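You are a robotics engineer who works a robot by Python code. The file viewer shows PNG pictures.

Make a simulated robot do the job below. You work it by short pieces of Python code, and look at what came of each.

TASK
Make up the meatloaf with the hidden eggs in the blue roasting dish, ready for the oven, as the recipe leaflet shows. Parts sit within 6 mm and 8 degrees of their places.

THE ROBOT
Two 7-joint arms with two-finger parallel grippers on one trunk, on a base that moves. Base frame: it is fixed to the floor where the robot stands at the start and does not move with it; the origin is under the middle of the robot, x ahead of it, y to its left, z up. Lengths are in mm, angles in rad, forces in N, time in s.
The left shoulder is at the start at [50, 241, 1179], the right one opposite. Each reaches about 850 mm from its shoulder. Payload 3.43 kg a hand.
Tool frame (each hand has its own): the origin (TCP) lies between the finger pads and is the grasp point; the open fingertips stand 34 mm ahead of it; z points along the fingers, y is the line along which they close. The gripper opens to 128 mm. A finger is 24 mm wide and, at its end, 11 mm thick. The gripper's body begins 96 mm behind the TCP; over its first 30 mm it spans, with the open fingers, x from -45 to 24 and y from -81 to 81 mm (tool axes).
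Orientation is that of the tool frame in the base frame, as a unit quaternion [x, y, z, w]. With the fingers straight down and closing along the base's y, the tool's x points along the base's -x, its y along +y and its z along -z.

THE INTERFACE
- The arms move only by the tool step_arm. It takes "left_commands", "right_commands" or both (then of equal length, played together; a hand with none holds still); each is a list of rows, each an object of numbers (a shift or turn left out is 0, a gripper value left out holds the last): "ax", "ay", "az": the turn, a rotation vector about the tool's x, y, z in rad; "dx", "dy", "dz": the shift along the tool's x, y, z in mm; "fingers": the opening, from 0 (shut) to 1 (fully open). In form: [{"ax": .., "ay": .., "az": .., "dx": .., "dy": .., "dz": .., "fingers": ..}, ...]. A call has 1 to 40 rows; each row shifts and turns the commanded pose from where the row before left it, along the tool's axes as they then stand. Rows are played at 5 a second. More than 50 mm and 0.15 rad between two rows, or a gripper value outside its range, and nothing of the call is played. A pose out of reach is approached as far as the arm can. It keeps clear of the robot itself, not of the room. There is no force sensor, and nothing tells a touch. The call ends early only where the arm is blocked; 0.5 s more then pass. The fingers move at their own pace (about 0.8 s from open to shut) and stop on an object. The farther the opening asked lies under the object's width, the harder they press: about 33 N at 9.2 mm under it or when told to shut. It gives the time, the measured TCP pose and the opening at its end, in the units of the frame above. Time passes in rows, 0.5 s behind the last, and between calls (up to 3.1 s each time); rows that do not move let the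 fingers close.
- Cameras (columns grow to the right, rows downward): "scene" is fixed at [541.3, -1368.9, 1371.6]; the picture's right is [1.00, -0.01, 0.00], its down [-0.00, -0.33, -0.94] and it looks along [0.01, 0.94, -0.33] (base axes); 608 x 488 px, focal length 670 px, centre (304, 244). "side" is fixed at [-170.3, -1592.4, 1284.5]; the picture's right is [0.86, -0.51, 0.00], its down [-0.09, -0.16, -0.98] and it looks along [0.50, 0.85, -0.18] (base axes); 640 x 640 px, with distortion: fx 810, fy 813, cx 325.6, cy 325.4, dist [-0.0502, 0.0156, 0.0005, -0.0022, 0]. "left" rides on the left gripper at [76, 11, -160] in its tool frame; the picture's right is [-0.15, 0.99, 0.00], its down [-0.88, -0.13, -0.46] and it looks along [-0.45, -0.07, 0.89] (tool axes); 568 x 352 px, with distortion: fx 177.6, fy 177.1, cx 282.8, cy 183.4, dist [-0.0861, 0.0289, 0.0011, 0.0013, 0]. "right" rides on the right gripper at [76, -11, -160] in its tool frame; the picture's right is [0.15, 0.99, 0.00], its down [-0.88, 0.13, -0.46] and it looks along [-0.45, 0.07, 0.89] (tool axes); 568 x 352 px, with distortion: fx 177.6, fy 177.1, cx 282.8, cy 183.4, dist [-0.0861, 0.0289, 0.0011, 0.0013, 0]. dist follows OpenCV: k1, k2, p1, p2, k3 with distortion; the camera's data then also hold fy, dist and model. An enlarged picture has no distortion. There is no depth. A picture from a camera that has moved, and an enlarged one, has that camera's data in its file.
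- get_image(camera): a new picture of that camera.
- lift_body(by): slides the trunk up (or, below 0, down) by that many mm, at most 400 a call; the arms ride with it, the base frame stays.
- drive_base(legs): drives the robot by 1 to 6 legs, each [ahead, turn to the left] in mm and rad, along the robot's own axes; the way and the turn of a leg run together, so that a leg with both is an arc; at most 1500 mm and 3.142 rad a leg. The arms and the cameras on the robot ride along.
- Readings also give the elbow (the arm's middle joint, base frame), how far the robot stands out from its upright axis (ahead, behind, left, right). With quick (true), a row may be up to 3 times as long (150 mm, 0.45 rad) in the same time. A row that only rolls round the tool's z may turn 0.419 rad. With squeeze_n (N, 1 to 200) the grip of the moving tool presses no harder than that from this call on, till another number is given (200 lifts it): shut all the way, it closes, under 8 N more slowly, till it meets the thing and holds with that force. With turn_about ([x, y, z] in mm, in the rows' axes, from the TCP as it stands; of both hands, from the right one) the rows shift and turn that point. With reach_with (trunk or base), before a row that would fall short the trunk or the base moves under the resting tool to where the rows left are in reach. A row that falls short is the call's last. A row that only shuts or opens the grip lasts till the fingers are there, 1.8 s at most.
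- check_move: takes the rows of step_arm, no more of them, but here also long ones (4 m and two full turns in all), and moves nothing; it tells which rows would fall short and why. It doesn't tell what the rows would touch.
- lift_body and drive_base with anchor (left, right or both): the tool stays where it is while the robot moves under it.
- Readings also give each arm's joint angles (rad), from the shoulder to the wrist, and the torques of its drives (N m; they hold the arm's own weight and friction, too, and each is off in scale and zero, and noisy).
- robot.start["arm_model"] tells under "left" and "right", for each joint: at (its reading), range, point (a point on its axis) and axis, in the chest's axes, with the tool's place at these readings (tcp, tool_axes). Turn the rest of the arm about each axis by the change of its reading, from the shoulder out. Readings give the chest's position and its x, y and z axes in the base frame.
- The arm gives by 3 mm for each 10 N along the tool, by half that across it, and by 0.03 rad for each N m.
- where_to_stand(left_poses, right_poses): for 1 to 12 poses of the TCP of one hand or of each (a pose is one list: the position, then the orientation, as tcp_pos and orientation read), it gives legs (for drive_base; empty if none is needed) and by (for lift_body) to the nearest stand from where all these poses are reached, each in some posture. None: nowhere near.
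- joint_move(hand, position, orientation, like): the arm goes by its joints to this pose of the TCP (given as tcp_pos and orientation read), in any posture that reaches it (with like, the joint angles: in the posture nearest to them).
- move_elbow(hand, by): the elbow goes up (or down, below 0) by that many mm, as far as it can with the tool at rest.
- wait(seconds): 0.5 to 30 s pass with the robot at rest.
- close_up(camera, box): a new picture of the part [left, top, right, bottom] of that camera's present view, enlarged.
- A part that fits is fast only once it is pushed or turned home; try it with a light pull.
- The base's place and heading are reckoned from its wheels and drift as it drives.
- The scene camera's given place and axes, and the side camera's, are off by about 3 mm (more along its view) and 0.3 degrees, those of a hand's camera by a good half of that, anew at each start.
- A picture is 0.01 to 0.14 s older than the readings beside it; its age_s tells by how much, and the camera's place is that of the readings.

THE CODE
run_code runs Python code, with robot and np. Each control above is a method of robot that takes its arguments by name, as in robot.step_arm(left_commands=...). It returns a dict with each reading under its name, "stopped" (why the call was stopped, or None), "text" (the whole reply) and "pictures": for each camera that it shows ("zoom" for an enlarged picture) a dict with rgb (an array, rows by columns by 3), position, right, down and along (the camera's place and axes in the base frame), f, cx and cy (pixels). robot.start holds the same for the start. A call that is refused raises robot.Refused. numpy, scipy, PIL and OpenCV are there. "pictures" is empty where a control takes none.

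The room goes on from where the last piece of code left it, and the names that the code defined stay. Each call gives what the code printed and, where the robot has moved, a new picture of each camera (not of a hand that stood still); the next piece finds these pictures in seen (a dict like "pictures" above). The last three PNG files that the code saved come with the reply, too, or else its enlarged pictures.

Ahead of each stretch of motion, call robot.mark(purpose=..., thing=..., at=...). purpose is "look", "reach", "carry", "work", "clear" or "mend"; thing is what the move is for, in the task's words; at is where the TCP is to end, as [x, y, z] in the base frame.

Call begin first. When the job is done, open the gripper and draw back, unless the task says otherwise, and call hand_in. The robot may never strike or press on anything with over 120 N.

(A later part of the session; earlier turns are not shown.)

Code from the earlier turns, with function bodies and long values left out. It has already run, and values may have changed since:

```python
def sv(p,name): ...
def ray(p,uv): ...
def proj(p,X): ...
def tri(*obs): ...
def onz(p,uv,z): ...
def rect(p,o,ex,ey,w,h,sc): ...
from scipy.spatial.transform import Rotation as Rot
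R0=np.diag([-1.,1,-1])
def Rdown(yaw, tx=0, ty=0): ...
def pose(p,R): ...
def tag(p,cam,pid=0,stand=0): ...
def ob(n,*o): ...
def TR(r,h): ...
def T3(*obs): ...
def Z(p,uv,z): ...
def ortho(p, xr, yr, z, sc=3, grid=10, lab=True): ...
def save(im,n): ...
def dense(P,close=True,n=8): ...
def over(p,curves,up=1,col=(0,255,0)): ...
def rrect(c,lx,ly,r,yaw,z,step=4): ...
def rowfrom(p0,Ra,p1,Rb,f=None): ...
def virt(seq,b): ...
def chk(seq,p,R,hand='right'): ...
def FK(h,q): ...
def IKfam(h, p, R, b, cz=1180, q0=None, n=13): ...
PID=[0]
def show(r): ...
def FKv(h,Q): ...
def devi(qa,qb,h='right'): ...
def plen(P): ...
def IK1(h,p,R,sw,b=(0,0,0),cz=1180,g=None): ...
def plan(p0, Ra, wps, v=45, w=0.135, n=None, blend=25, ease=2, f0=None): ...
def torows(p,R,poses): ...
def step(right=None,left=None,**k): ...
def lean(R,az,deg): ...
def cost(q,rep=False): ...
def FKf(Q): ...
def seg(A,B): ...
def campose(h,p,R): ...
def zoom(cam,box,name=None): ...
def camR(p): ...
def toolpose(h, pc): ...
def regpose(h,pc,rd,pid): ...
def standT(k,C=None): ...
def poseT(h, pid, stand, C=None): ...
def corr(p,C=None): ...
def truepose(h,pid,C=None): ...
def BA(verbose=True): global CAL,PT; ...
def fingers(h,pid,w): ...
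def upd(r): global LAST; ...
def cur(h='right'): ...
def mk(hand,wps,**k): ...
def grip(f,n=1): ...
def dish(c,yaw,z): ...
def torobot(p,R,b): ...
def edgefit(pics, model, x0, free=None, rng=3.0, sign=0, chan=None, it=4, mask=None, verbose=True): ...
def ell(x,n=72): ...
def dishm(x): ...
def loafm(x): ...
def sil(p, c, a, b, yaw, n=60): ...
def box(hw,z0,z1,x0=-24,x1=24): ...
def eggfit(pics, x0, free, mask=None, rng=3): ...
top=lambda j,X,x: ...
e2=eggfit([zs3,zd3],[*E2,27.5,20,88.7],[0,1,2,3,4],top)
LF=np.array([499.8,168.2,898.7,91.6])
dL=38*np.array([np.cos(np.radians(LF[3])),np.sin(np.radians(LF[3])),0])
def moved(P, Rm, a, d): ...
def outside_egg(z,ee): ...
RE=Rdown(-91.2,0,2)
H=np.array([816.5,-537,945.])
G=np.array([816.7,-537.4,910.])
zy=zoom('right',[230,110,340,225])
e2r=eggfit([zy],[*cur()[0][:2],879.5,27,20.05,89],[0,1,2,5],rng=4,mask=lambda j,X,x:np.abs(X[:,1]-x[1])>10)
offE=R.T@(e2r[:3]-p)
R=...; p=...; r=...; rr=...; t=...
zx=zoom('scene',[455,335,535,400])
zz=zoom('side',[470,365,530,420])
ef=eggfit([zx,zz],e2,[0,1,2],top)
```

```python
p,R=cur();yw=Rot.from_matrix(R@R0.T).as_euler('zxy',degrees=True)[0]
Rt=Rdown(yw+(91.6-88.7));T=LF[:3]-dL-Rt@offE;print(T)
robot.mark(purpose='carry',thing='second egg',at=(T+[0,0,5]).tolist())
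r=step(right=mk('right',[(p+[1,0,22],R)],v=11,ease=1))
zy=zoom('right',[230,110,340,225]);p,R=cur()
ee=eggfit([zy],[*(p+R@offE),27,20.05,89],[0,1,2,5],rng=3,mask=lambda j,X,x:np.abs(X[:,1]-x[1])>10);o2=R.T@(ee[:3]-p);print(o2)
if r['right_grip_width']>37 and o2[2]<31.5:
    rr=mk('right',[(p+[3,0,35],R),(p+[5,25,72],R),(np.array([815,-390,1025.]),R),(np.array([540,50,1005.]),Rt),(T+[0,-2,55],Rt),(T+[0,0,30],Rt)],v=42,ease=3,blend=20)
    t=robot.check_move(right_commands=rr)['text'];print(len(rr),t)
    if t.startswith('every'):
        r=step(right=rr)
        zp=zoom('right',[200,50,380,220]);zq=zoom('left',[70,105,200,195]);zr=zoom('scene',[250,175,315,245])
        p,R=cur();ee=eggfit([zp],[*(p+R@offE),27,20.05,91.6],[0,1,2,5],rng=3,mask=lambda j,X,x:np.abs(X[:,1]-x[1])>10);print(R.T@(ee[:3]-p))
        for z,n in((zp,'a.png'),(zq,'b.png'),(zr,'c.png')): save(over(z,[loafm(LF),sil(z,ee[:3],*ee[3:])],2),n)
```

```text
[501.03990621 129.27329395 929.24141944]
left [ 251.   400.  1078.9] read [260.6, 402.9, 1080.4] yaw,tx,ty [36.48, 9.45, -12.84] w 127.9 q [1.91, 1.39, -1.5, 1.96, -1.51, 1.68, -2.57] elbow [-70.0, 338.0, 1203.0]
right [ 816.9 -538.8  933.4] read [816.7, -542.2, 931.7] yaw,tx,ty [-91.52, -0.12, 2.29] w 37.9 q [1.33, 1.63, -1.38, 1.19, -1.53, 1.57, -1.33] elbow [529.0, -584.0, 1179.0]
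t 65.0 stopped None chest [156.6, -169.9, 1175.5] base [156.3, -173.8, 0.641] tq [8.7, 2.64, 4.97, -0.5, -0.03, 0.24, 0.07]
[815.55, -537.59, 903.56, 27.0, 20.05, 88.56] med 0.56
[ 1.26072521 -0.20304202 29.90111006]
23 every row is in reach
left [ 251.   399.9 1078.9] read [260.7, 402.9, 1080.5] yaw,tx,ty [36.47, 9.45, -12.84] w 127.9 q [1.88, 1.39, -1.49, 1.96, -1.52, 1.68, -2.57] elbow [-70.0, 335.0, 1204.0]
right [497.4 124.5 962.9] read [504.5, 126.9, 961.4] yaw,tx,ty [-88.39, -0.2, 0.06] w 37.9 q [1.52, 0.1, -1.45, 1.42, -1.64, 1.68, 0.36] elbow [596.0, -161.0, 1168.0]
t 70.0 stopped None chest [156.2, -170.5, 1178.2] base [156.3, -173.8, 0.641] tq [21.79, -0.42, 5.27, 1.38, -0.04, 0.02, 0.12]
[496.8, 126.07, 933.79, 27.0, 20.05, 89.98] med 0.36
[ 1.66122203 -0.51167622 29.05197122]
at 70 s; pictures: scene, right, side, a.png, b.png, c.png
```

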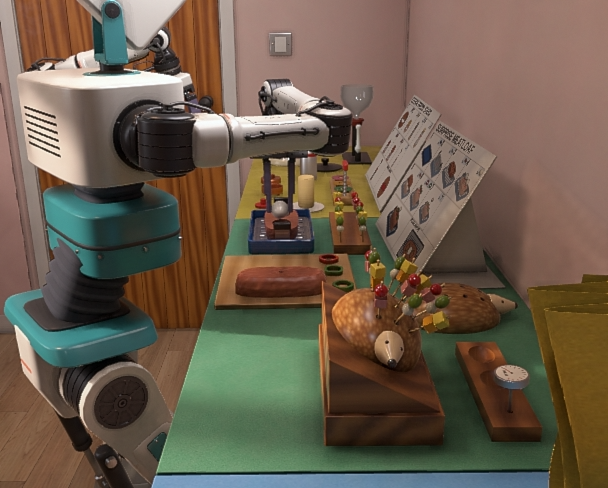

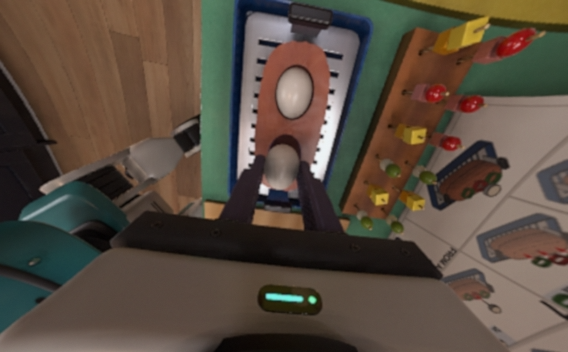

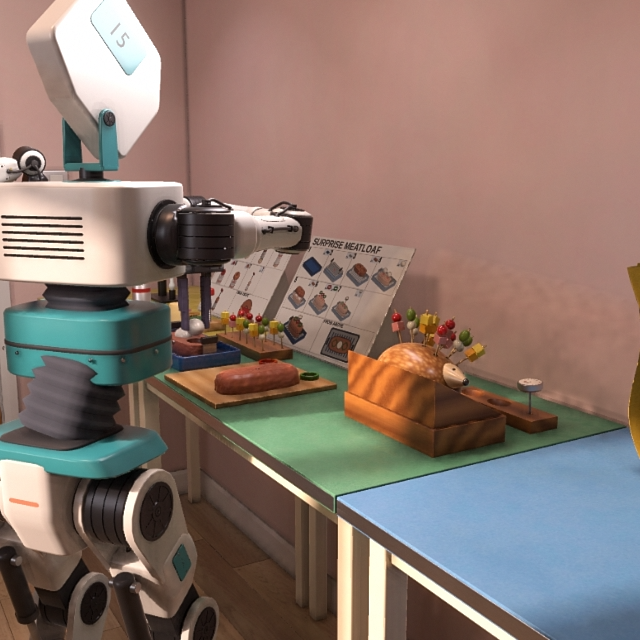

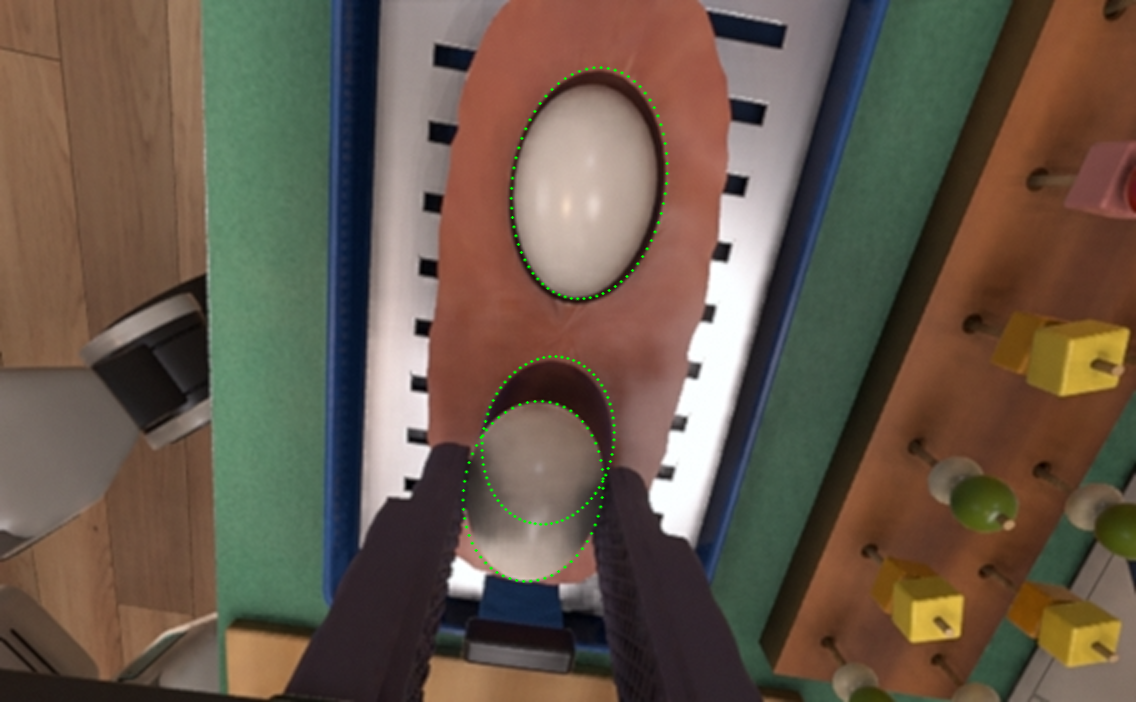

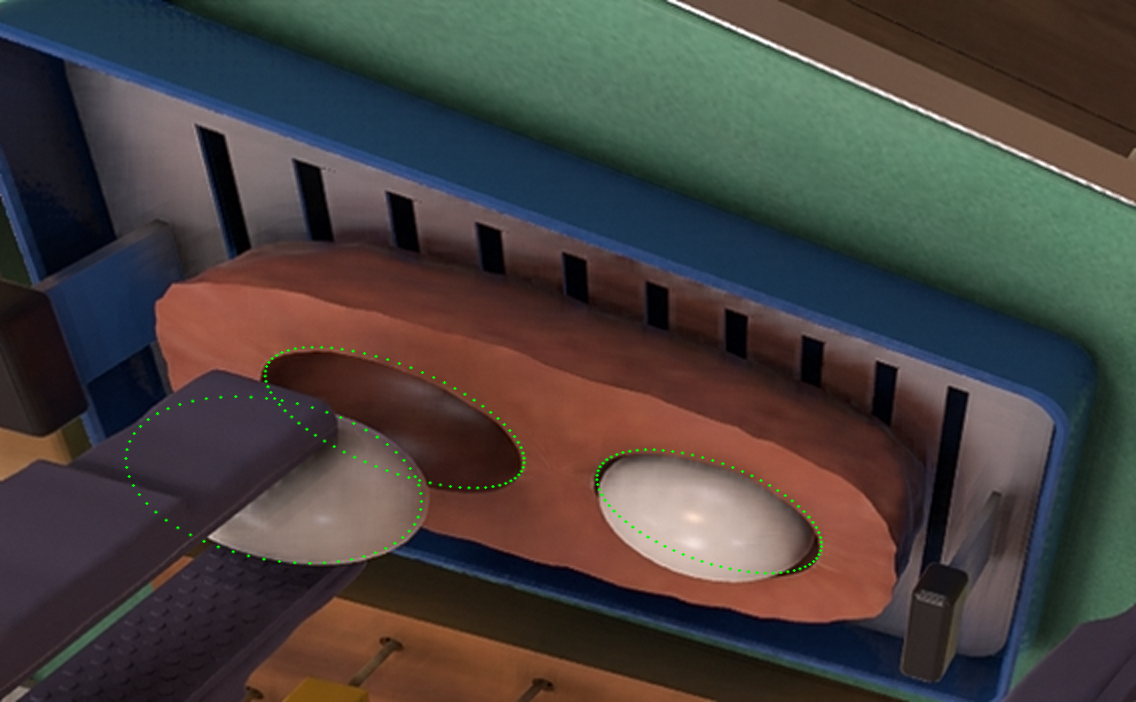

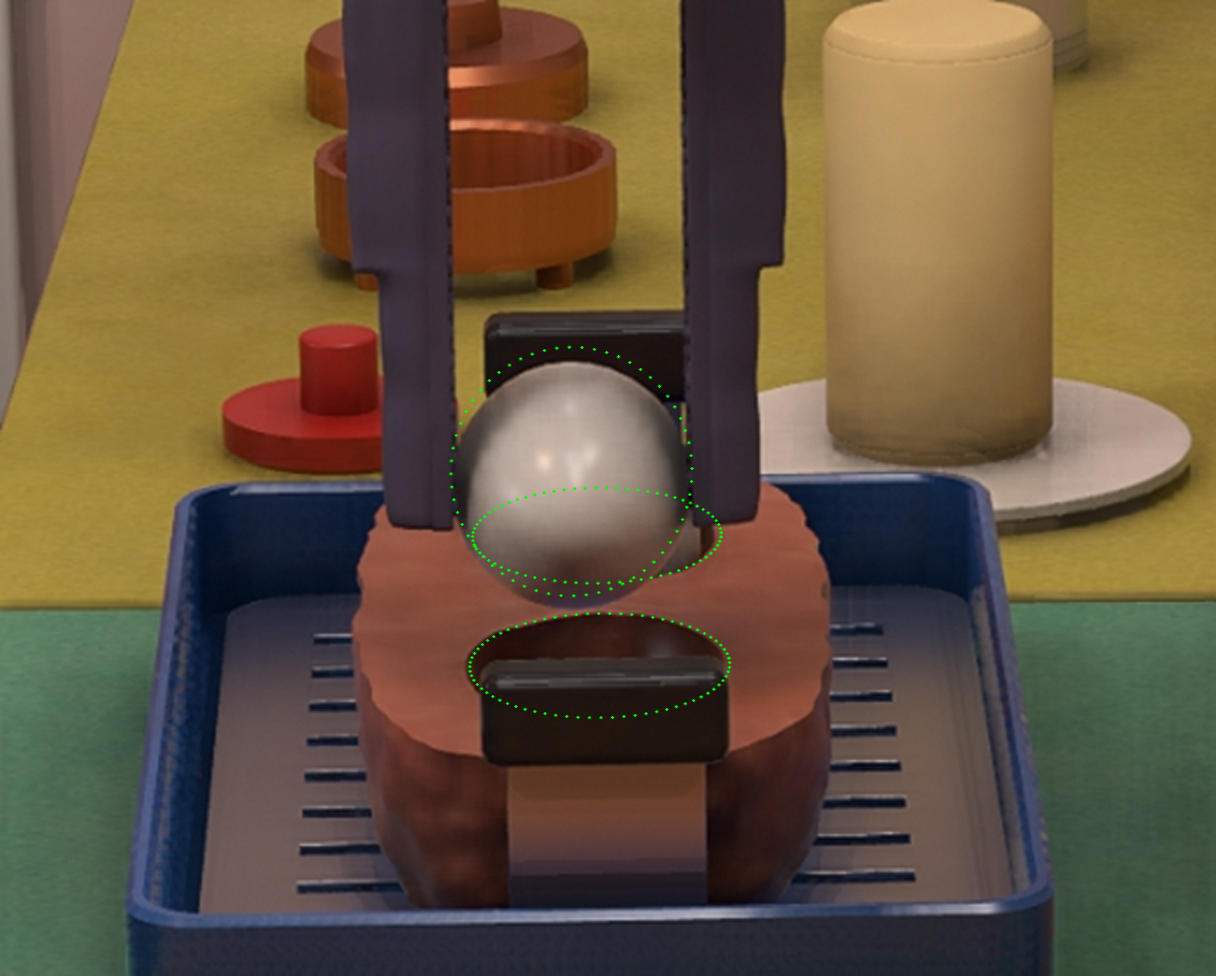

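```python
lh=edgefit([zp],loafm,LF,mask=outside_egg(zp,ee),rng=2)
p,R=cur();d=lh[:3]-dL-ee[:3];print(d)
T=p+[3.6,3.3,-27.0]
r=step(right=mk('right',[(T+[0,0,14],R),(T,R)],v=7,blend=4))
zp=zoom('right',[200,50,380,220]);zq=zoom('left',[70,105,200,195]);zr=zoom('scene',[250,180,315,245])
p,R=cur();ee=eggfit([zp],[*(p+R@offE),27,20.05,91.6],[0,1,2,5],rng=3,mask=lambda j,X,x:np.abs(X[:,1]-x[1])>10)
for z,n in((zp,'a.png'),(zr,'c.png')): save(over(z,[loafm(LF),sil(z,ee[:3],*ee[3:])],2),n)
```

```text
[500.25, 167.72, 892.52, 91.16] med px 0.37 [94]
[  4.52041091   3.65628048 -41.27103584]
left [ 250.1  399.9 1079.9] read [262.1, 403.2, 1079.4] yaw,tx,ty [36.42, 9.53, -12.86] w 127.9 q [1.88, 1.39, -1.49, 1.96, -1.52, 1.68, -2.57] elbow [-70.0, 335.0, 1204.0]
right [503.6 131.4 934.2] read [510.4, 132.7, 933.1] yaw,tx,ty [-88.41, 0.12, -0.01] w 37.9 q [1.48, 0.09, -1.48, 1.38, -1.68, 1.63, 0.34] elbow [598.0, -156.0, 1153.0]
t 71.5 stopped None chest [156.1, -170.6, 1178.3] base [156.3, -173.8, 0.641] tq [19.7, -1.04, 4.39, 1.91, 0.56, 0.06, 0.16]
[503.2, 132.41, 903.11, 27.0, 20.05, 91.59] med 0.27
at 72 s; pictures: scene, right, side, a.png, c.png
```

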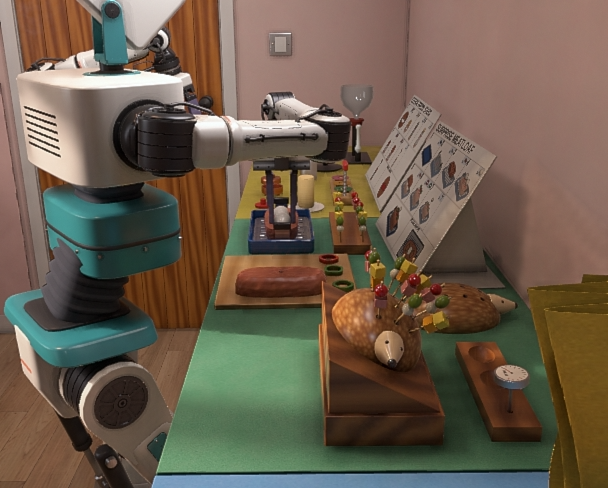

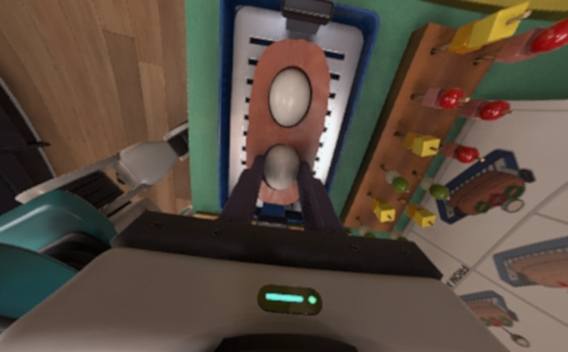

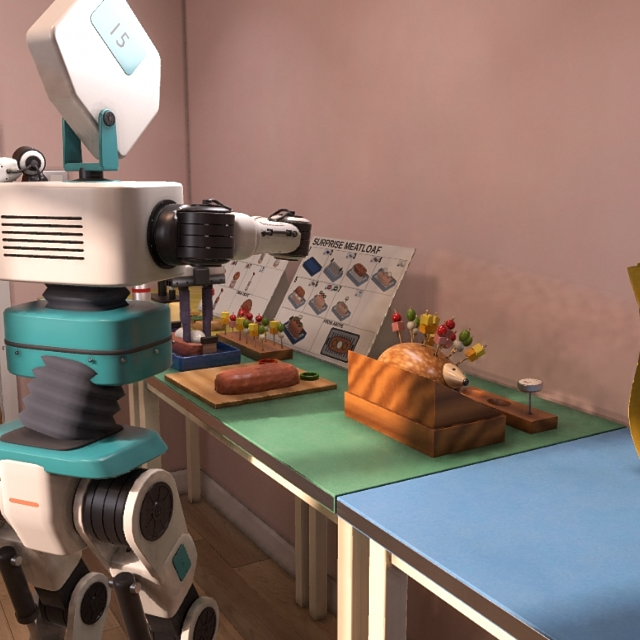

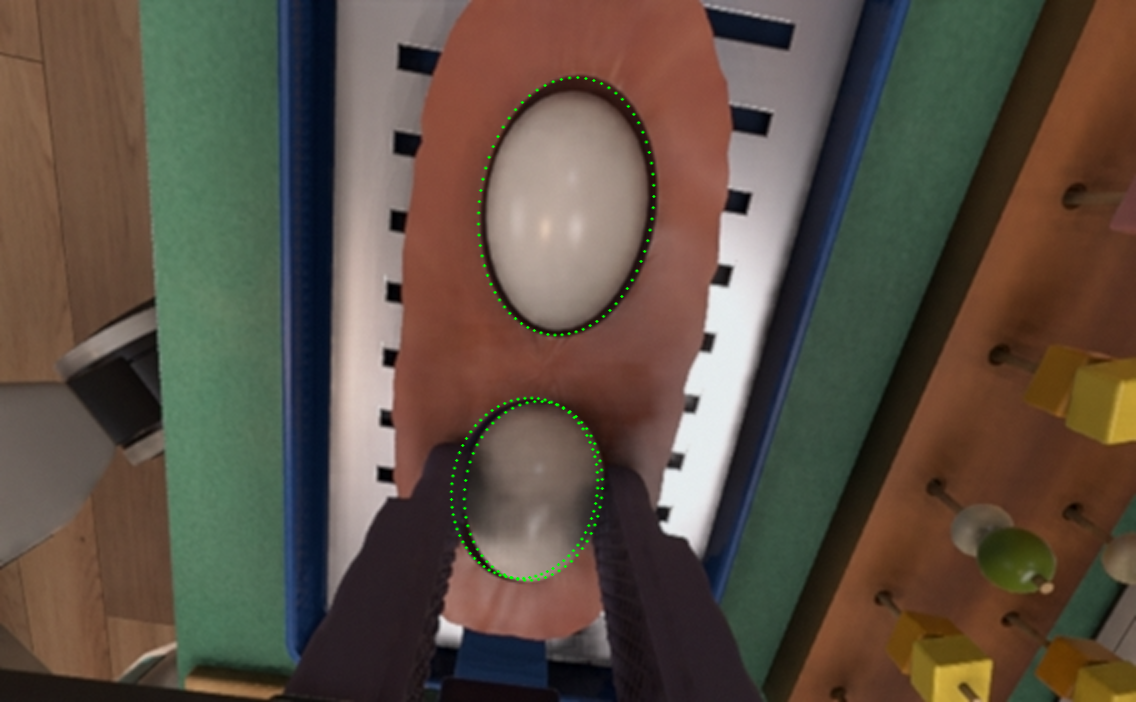

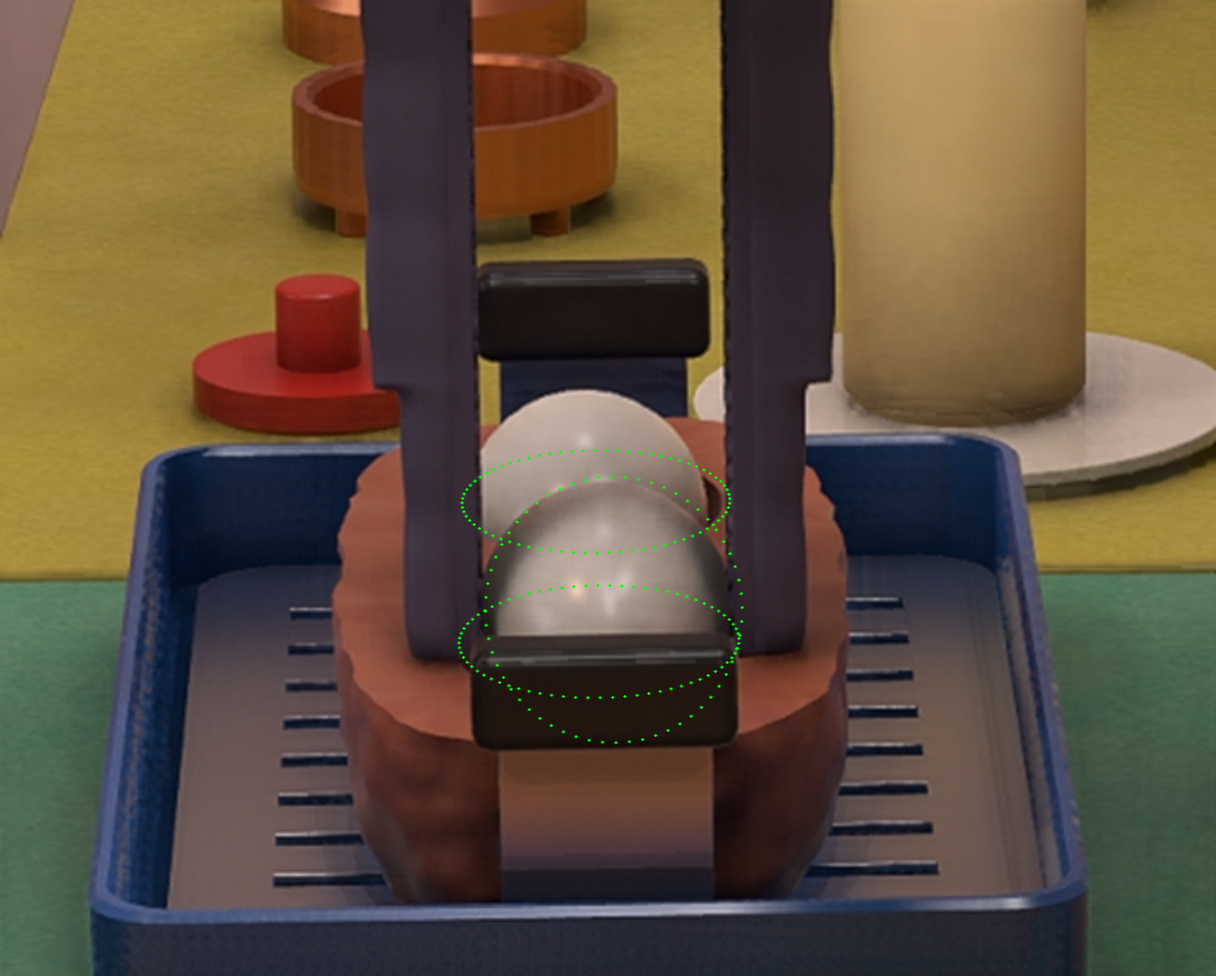

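```python
CMD=[cur()[0].copy(),cur()[1].copy()]
def mkc(wps,**k):
    # rows from the commanded pose, which the arm settles on after a slow move
    return torows(CMD[0],CMD[1],plan(CMD[0],CMD[1],wps,**k))
def go(rows,**k):
    p,R=CMD
    for w in rows:
        p=p+R@np.array([w.get('dx',0),w.get('dy',0),w.get('dz',0)]);R=R@Rot.from_rotvec([w.get('ax',0),w.get('ay',0),w.get('az',0)]).as_matrix()
    r=step(right=rows,**k);CMD[0],CMD[1]=p,R
    print('   true-cmd',np.round(cur()[0]-p,1),np.round(np.degrees(Rot.from_matrix(cur()[1]@R.T).as_rotvec()),2));return r
p,R=CMD;RG=Rdown(180.5);H=np.array([505.5,-178.4,985.])
rr=grip(.42)+[{'dx':0.}]+mkc([(p+[0,0,45],R,.42),(np.array([510,70,1000.]),Rdown(-100),.8),(H,RG,.8)],v=40,ease=2,blend=22)
t=robot.check_move(right_commands=rr)['text'];print(len(rr),t)
if t.startswith('every'):
    robot.mark(purpose='clear',thing='second egg',at=(p+[0,0,45]).tolist())
    robot.mark(purpose='reach',thing='upper loaf half',at=[505.5,-178.4,899])
    r=go(rr)
    zy=zoom('right',[190,60,380,220]);zq=zoom('left',[70,105,200,195],'c.png');zr=zoom('scene',[250,180,315,245]);zu=zoom('side',[250,170,500,420],'b.png')
    eA=eggfit([zq,zr],[498.7,206.2,897.5,27,20.05,91.6],[0,1,2,5],top);eB=eggfit([zq,zr],[500.9,130.2,897.5,27,20.05,91.6],[0,1,2,5],top)
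    save(ortho(zy,(400,610),(-240,-115),872,sc=4.5),'a.png')
```

```text
18 every row is in reach
left [ 250.2  400.1 1079.6] read [262.1, 403.4, 1079.2] yaw,tx,ty [36.43, 9.5, -12.85] w 127.9 q [1.88, 1.39, -1.49, 1.96, -1.52, 1.68, -2.57] elbow [-71.0, 334.0, 1202.0]
right [ 502.  -176.9  983.7] read [507.0, -177.0, 981.4] yaw,tx,ty [-179.6, -0.04, -0.32] w 103.1 q [1.5, 1.08, -1.32, 2.5, -1.44, 1.72, 2.07] elbow [630.0, -449.0, 1175.0]
t 76.0 stopped None chest [157.5, -170.4, 1178.3] base [156.3, -173.8, 0.641] tq [12.99, -1.01, 3.6, -0.82, 0.0, 0.28, 0.12]
   true-cmd [-3.5  1.5 -1.3] [-0.04 -0.32 -0.1 ]
[496.78, 206.38, 898.94, 27.0, 20.05, 91.35] med 0.39
[496.59, 132.88, 901.2, 27.0, 20.05, 70.34] med 0.56
at 76 s; pictures: scene, right, side, c.png, b.png, a.png
```

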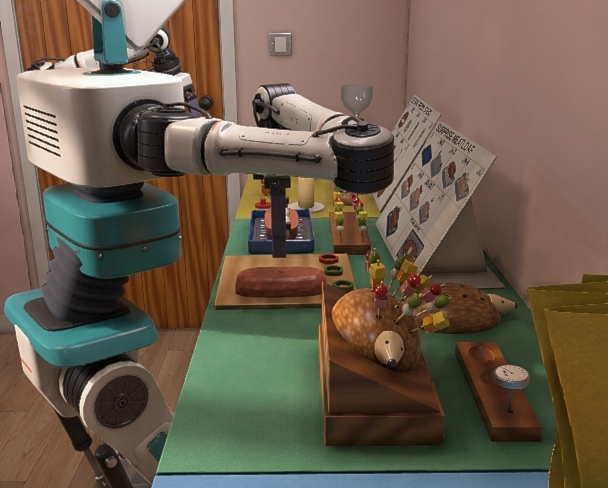

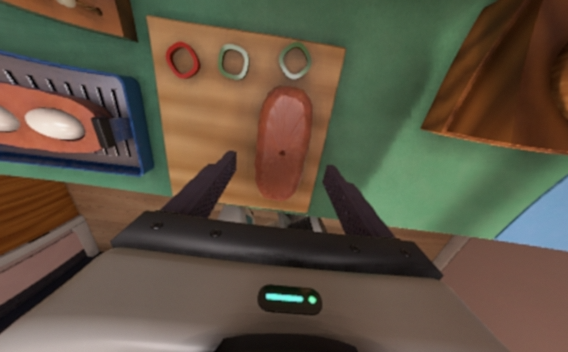

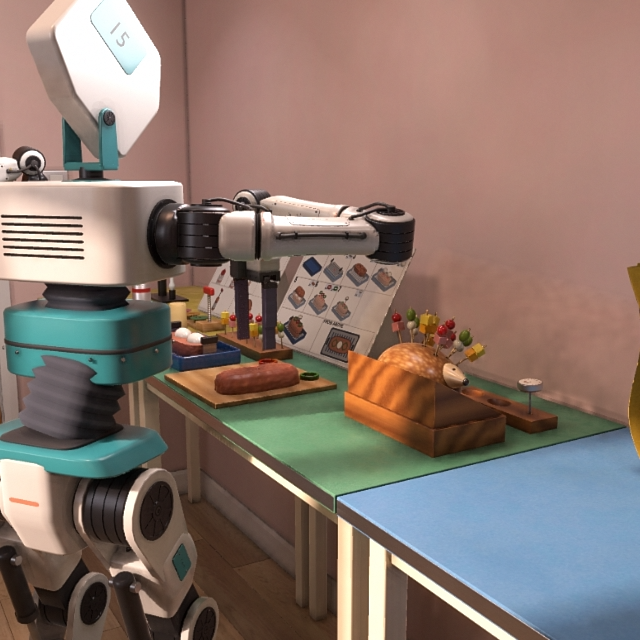

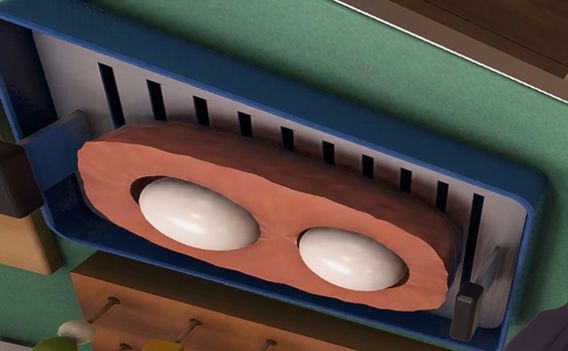

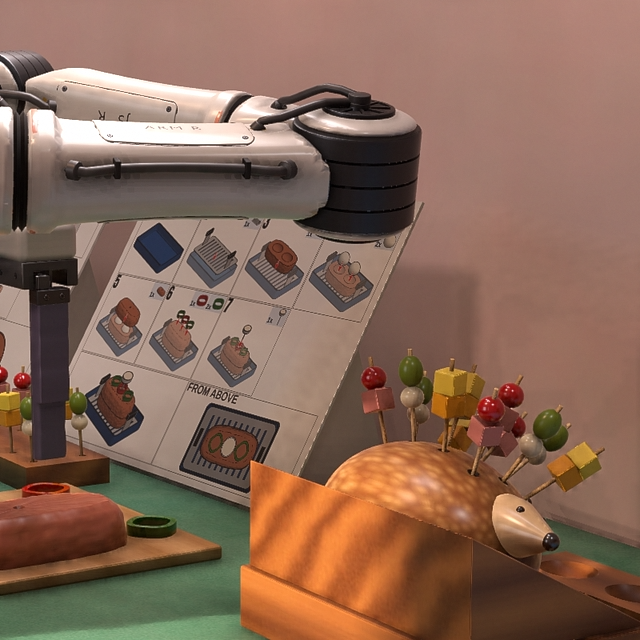

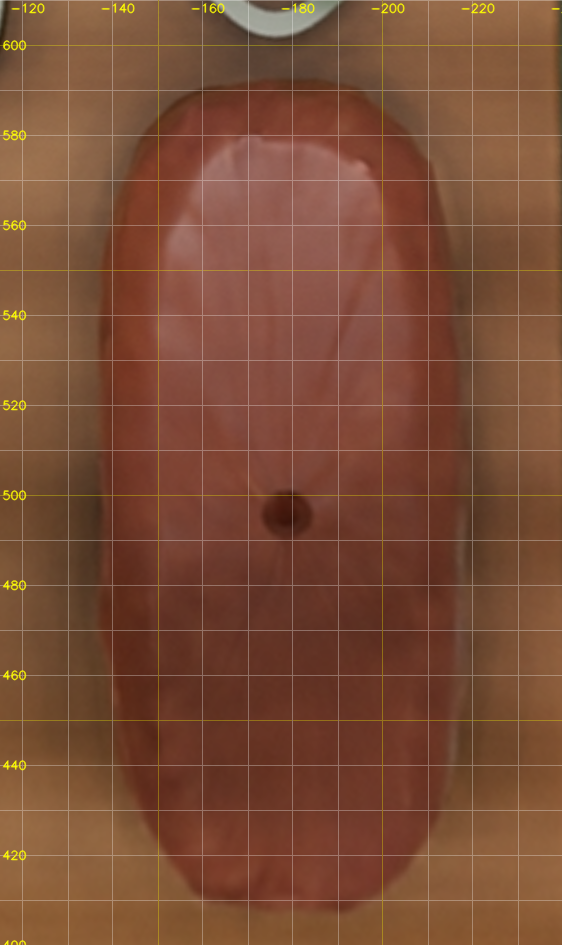

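```python
zr2_=zoom('right',[0,70,150,180])
eB=eggfit([zq,zr2_],[500.9,131,897.5,27,20.05,91.6],[0,1,2,5],top);eA=eggfit([zq],[498.7,206.2,897.4,27,20.05,91.6],[0,1,5],top)
save(over(zq,[loafm(LF),sil(zq,eB[:3],*eB[3:]),sil(zq,eA[:3],*eA[3:])],2),'a.png');save(over(zr2_,[loafm(LF),sil(zr2_,eB[:3],*eB[3:])],2),'b.png')
hh=edgefit([zy],lambda x:ell([x[0],x[1],x[2],x[3],x[3],0],36),[505,-178.4,899,4.8],free=[0,1,3],rng=2)
for ty in(0,2,3):
    Rg=Rdown(180.6,0,ty);G=np.array([505.5,-178.4,899]);print(ty,robot.check_move(right_commands=mkc([(G+[0,0,50],Rg),(G,Rg)],v=20))['text'])
```

```text
[500.49, 133.71, 898.9, 27.0, 20.05, 89.83] med 0.33
[498.73, 205.56, 897.4, 27.0, 20.05, 90.29] med 0.37
[503.76, -177.61, 899.0, 4.77] med px 0.25 [34]
0 every row is in reach
2 every row is in reach
3 every row is in reach
at 76 s; pictures: scene, side, a.png, b.png
```

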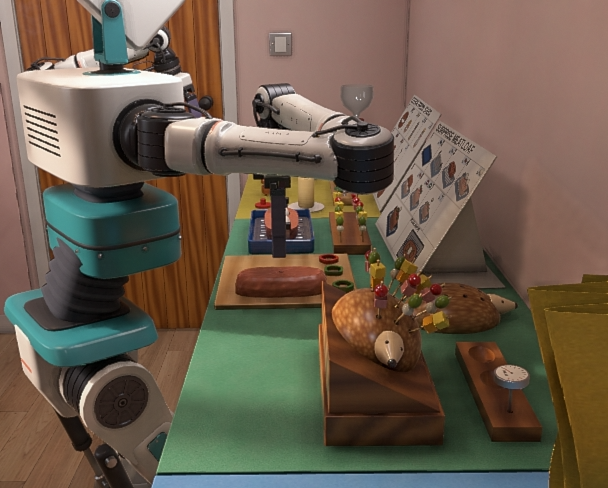

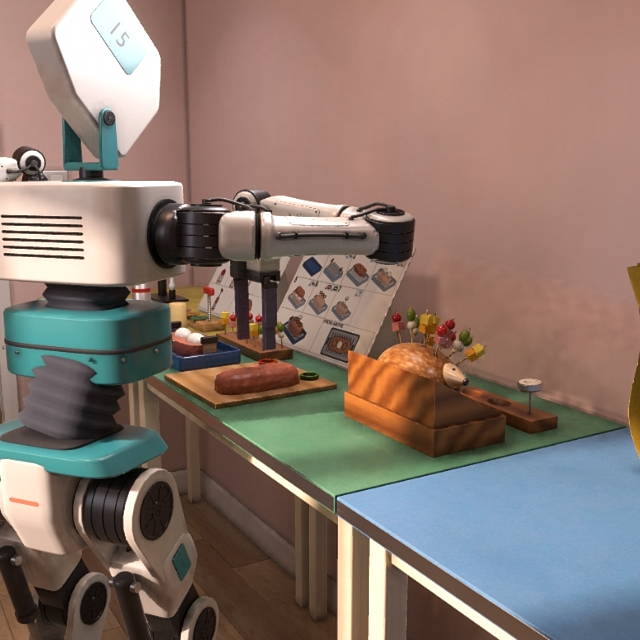

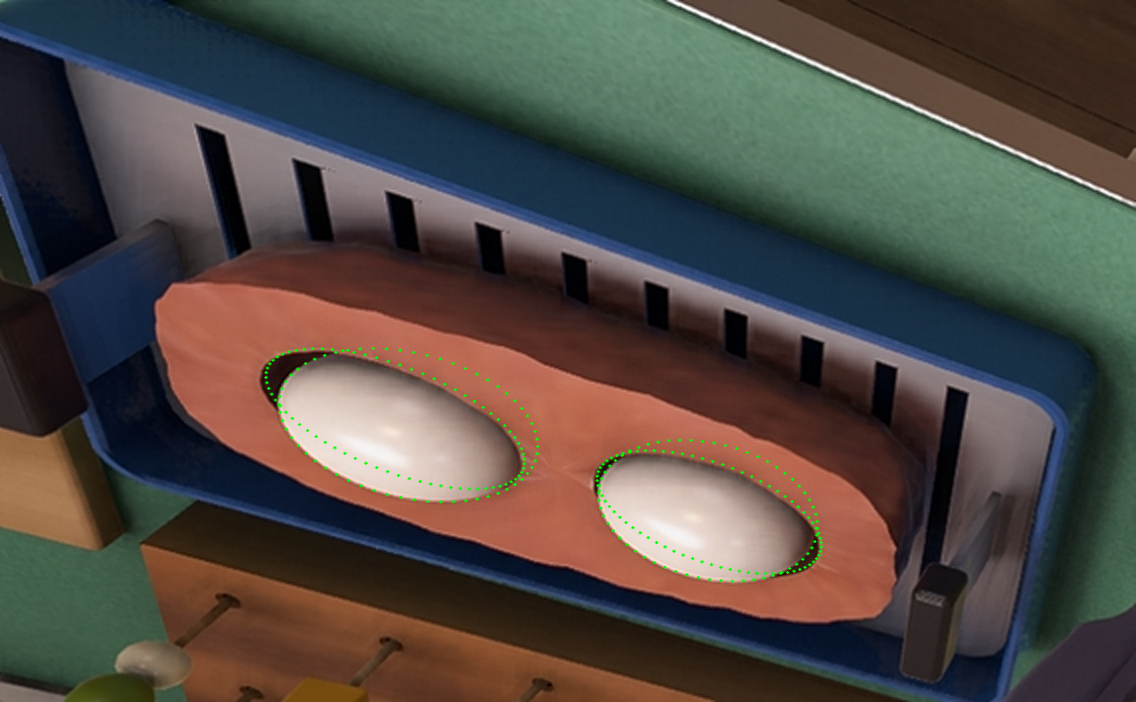

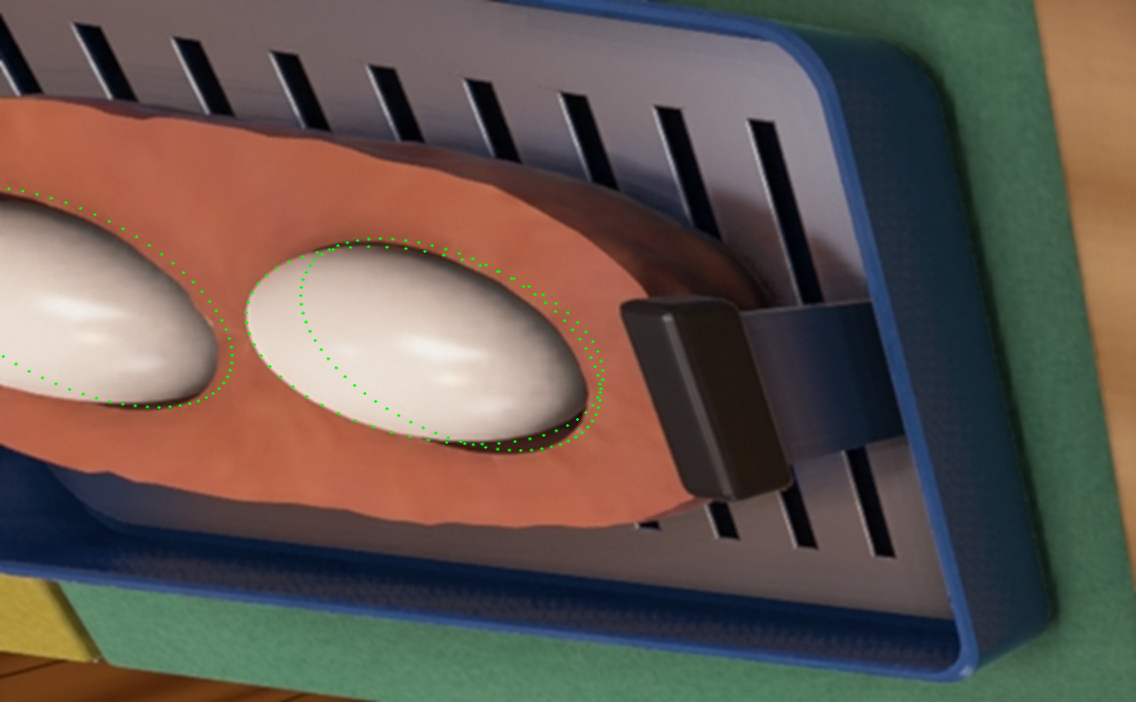

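```python
robot.mark(purpose='reach',thing='upper loaf half',at=[505.5,-178.4,899])
r=upd(robot.move_elbow(hand='right',by=50))
Rg=Rdown(180.6,0,1.5);G=np.array([505.8,-178.4,900.]);print('true-cmd',cur()[0]-CMD[0])
rr=mkc([(G+[1,0,40],Rg)],v=20)
t=robot.check_move(right_commands=rr)['text'];print(t)
if t.startswith('every') and r['right_elbow'][2]>1205:
    r=go(rr)
    zy=zoom('right',[190,60,380,230]);zu=zoom('side',[250,170,500,420],'b.png')
    hh=edgefit([zy],lambda x:ell([x[0],x[1],x[2],x[3],x[3],0],36),[505,-178.4,899,4.8],free=[0,1,3],rng=2.5)
    save(over(zy,fingers('right',PID[0],102)+[ell([*hh,hh[3],0],20)],2),'a.png')
```

```text
left [ 250.2  400.1 1079.7] read [262.2, 403.5, 1079.3] yaw,tx,ty [36.43, 9.52, -12.86] w 127.9 q [1.89, 1.39, -1.48, 1.96, -1.51, 1.69, -2.57] elbow [-70.0, 336.0, 1200.0]
right [ 503.3 -177.5  983.5] read [507.1, -176.8, 981.6] yaw,tx,ty [-179.41, -0.06, -0.31] w 103.1 q [1.89, 1.09, -1.71, 2.49, -1.37, 1.55, 2.04] elbow [621.0, -455.0, 1222.0]
t 77.1 stopped None chest [155.5, -171.7, 1174.8] base [156.3, -173.8, 0.641] tq [10.83, -1.88, 3.87, -1.64, -0.04, 0.26, 0.03]
true-cmd [-2.21264397  0.85505557 -1.49255024]
every row is in reach
left [ 250.1  400.  1079.8] read [262.1, 403.3, 1079.3] yaw,tx,ty [36.42, 9.52, -12.86] w 127.9 q [1.89, 1.39, -1.48, 1.96, -1.51, 1.69, -2.57] elbow [-70.0, 336.0, 1200.0]
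right [ 505.8 -176.5  938.2] read [510.0, -177.3, 937.0] yaw,tx,ty [-179.48, -0.12, 1.47] w 103.1 q [1.76, 1.1, -1.78, 2.48, -1.52, 1.47, 2.02] elbow [626.0, -453.0, 1200.0]
t 78.5 stopped None chest [155.4, -171.8, 1174.9] base [156.3, -173.8, 0.641] tq [11.72, -1.62, 3.86, 0.03, -0.09, 0.12, 0.11]
   true-cmd [-1.   1.9 -1.8] [-0.12 -0.03 -0.07]
[505.0, -177.43, 899.0, 4.78] med px 0.25 [36]
at 79 s; pictures: scene, right, side, b.png, a.png
```

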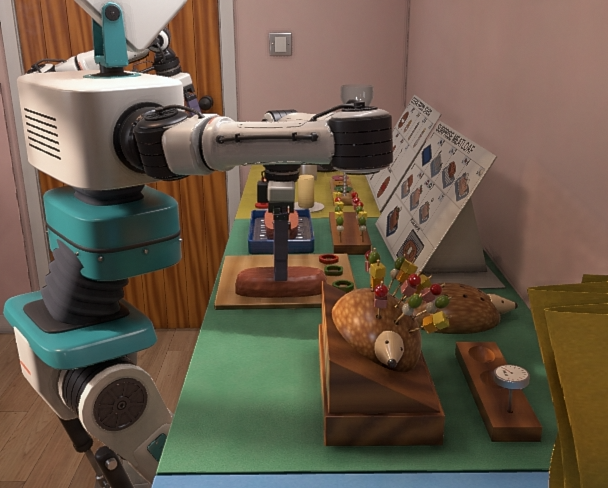

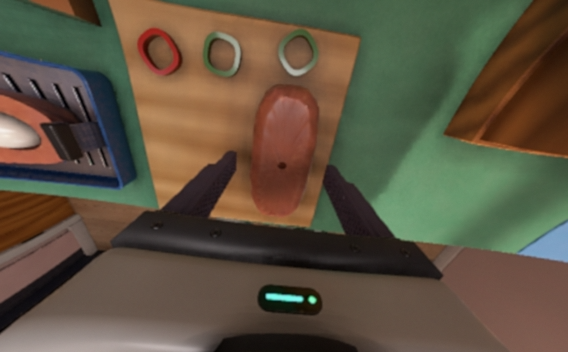

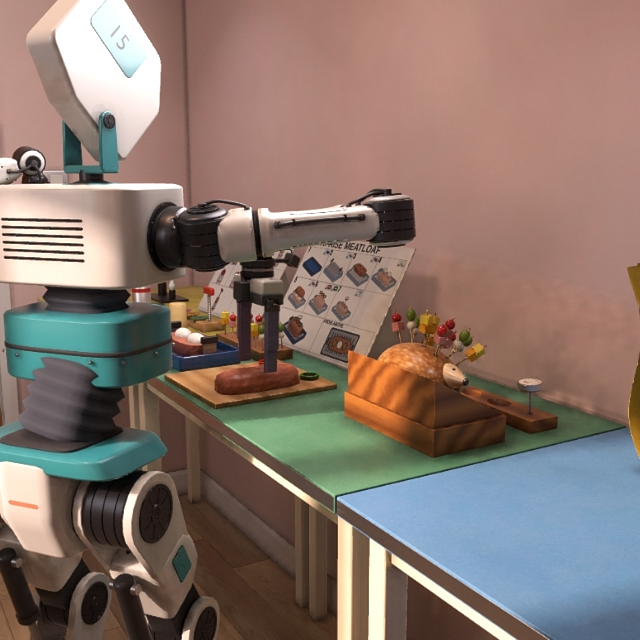

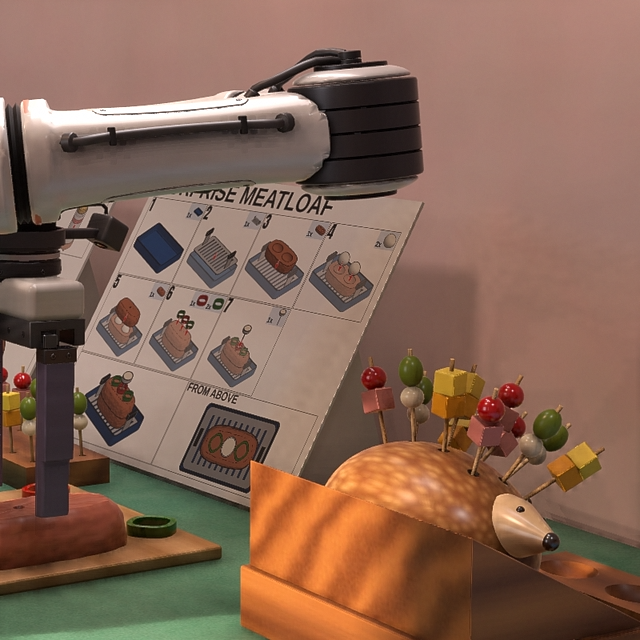

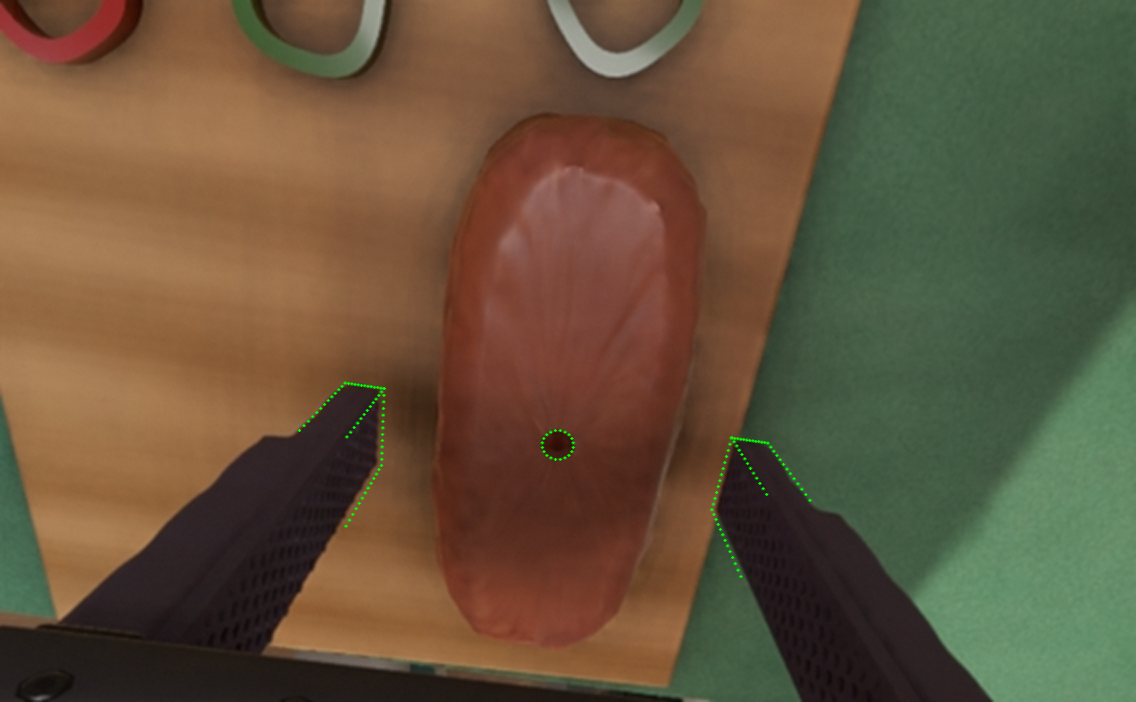

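```python
G=CMD[0]+[-.3,-.7,0];G[2]=900.7
r=go(mkc([(G,Rg)],v=13)+grip(0),squeeze_n=22)
zy=zoom('right',[190,60,380,230]);zsd=zoom('side',[205,335,305,410]);zsc=zoom('scene',[228,235,332,305])
circ=lambda x:ell([x[0],x[1],x[2],x[3],x[3],0],36)
hh=edgefit([zy],circ,[505,-177.4,899,4.8],free=[0,1,3],rng=2.5)
p,R=cur();offT=R.T@(hh[:3]-p);print(offT,np.round(R[:,2],3))
save(ortho(zy,(410,610),(-240,-115),866,sc=4.5),'a.png');sv(zsd,'b.png')
if 76<r['right_grip_width']<84:
    Q=Rot.from_euler('z',91.0,degrees=True).as_matrix();Rt=Q@CMD[1]
    T=np.array([LF[0],LF[1],0])-Rt@offT;T[2]=p[2]+(898.8-860.1);print(T)
    P0=CMD[0]
    rr=mkc([(P0+[1,2,55],CMD[1]),(P0+[3,70,92],Rot.from_euler('z',18,degrees=True).as_matrix()@CMD[1]),(np.array([T[0],T[1]-8,992]),Rt),(T+[0,0,26],Rt)],v=34,w=.125,ease=3,blend=16)
    t=robot.check_move(right_commands=rr)['text'];print(len(rr),t)
    if t.startswith('every'):
        robot.mark(purpose='carry',thing='upper loaf half',at=T.tolist())
        r=go(rr)
        zp=zoom('right',[170,30,410,230],'a.png');zq=zoom('left',[60,100,205,200],'b.png');zr=zoom('scene',[248,175,318,250],'c.png')
```

```text
left [ 250.2  400.  1079.7] read [262.2, 403.3, 1079.3] yaw,tx,ty [36.42, 9.52, -12.85] w 127.9 q [1.89, 1.38, -1.48, 1.96, -1.51, 1.69, -2.57] elbow [-72.0, 338.0, 1198.0]
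right [ 504.4 -179.   897.3] read [509.9, -177.5, 897.6] yaw,tx,ty [-179.6, 0.14, 1.48] w 79.5 q [1.69, 1.1, -1.88, 2.48, -1.68, 1.39, 2.03] elbow [625.0, -455.0, 1186.0]
t 81.4 stopped None chest [155.3, -169.7, 1173.6] base [156.3, -173.8, 0.641] tq [11.69, -1.14, 3.78, 1.17, -0.07, 0.04, 0.13]
   true-cmd [-2.1  0.1 -3.4] [ 0.14 -0.02 -0.2 ]
[503.94, -178.95, 899.0, 4.78] med px 0.24 [36]
[-0.51270644 -0.10256128 -1.69854705] [-0.026  0.002 -1.   ]
[499.88898474 168.6707382  935.98850523]
19 every row is in reach
left [ 250.3  400.1 1079.6] read [262.3, 403.4, 1079.2] yaw,tx,ty [36.42, 9.51, -12.84] w 127.9 q [1.88, 1.39, -1.48, 1.96, -1.52, 1.68, -2.57] elbow [-72.0, 337.0, 1202.0]
right [499.  169.  961.5] read [508.2, 172.1, 959.2] yaw,tx,ty [-88.36, -1.67, -0.06] w 79.5 q [1.66, -0.06, -1.65, 1.13, -1.45, 1.56, 0.24] elbow [564.0, -117.0, 1206.0]
t 85.7 stopped None chest [155.7, -170.6, 1178.0] base [156.3, -173.8, 0.641] tq [24.42, 0.43, 5.45, -1.14, 0.02, 0.15, 0.04]
   true-cmd [-0.9  0.3 -0.5] [-0.17 -0.03  0.04]
at 86 s; pictures: scene, right, side, a.png, b.png, c.png
```

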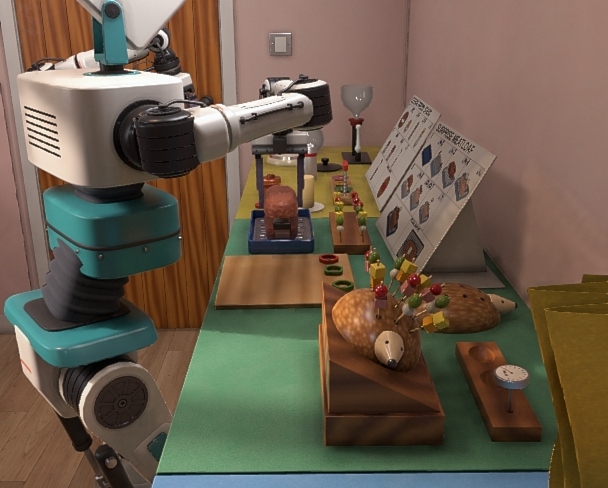

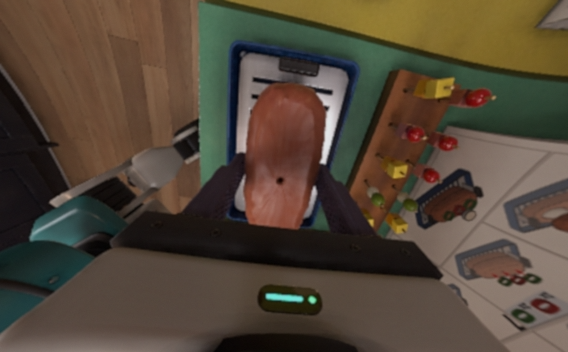

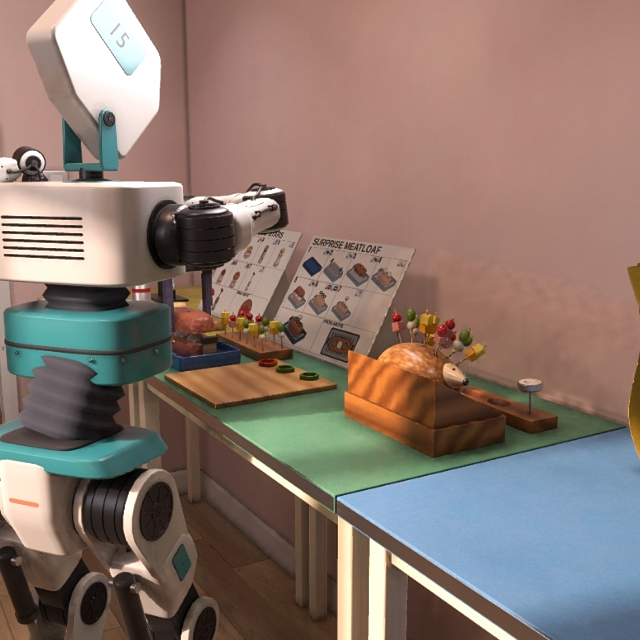

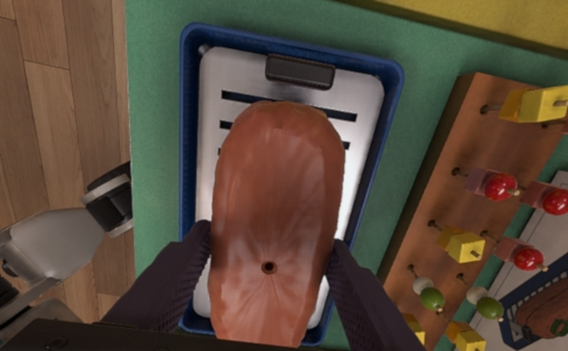

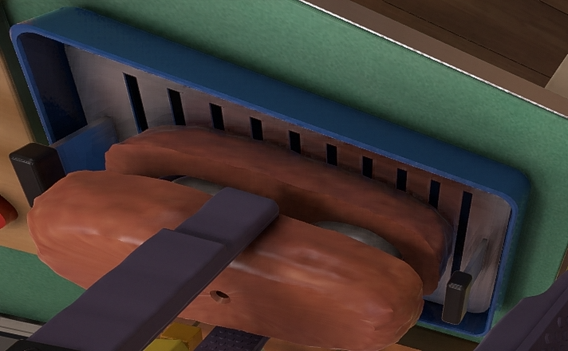

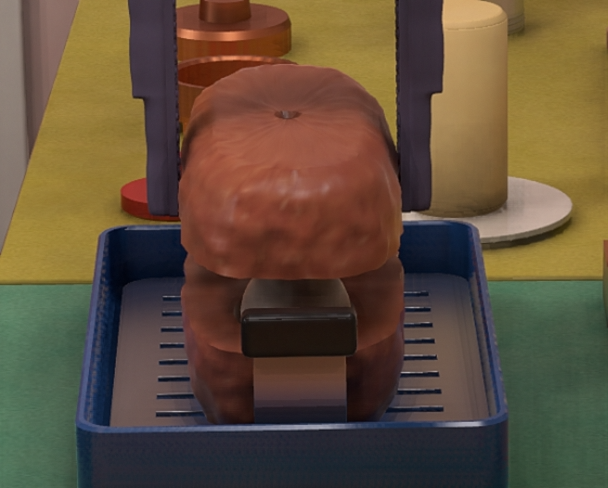

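```python
p,R=cur();h0=p+R@offT;print(h0)
hs=T3((zr,(287,114)),(zq,(220,296)));print('scene+left',hs,'all',T3((zr,(287,114)),(zq,(220,296)),(zp,(269,267))))
hf=edgefit([zq,zr],circ,[*hs[0],4.8],free=[0,1,2],rng=1.5)
hp=edgefit([zp],circ,[*h0[:2],hf[2],4.8],free=[0,1],rng=2.5)
print('slots in hand cam',Z(zp,(222,95),863.3),Z(zp,(356,117),863.3),'left',Z(zq,(127,73),863.3),Z(zq,(467,192),863.3),PT['rA'],PT['rC'],PT['rD'])
def loafo(c,z,yaw=91.6):
    t=np.linspace(0,2*np.pi,120,endpoint=False);n=3.2
    u=87.5*np.sign(np.cos(t))*np.abs(np.cos(t))**(2/n);v=40.5*np.sign(np.sin(t))*np.abs(np.sin(t))**(2/n);a=np.radians(yaw)
    return np.c_[c[0]+u*np.cos(a)-v*np.sin(a),c[1]+u*np.sin(a)+v*np.cos(a),np.full(120,z)]
for z,n in((zp,'a.png'),(zq,'b.png'),(zr,'c.png')): save(over(z,[loafo(LF,898.7),loafo(hf,hf[2]-38),circ(hf)],2),n)
```

```text
[498.93274982 168.50192924 963.20531422]
scene+left (array([498.2, 168.7, 962. ]), array([0.9, 0.9])) all (array([498.5, 168.4, 962. ]), array([1.1, 0.8, 0.4]))
[497.74, 166.17, 961.9, 4.8] med px 0.74 [31, 35]
[498.96, 167.71, 961.9, 4.8] med px 0.44 [35]
slots in hand cam [447.  254.3 863.3] [550.5 257.9 863.3] left [453.4  72.7 863.3] [449.7 254.6 863.3] [452.70655881  76.94759405 865.60356014] [446.84563515 257.12496172 865.72122006] [549.27863182 259.07346908 865.50848808]
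at 86 s; pictures: a.png, b.png, c.png
```

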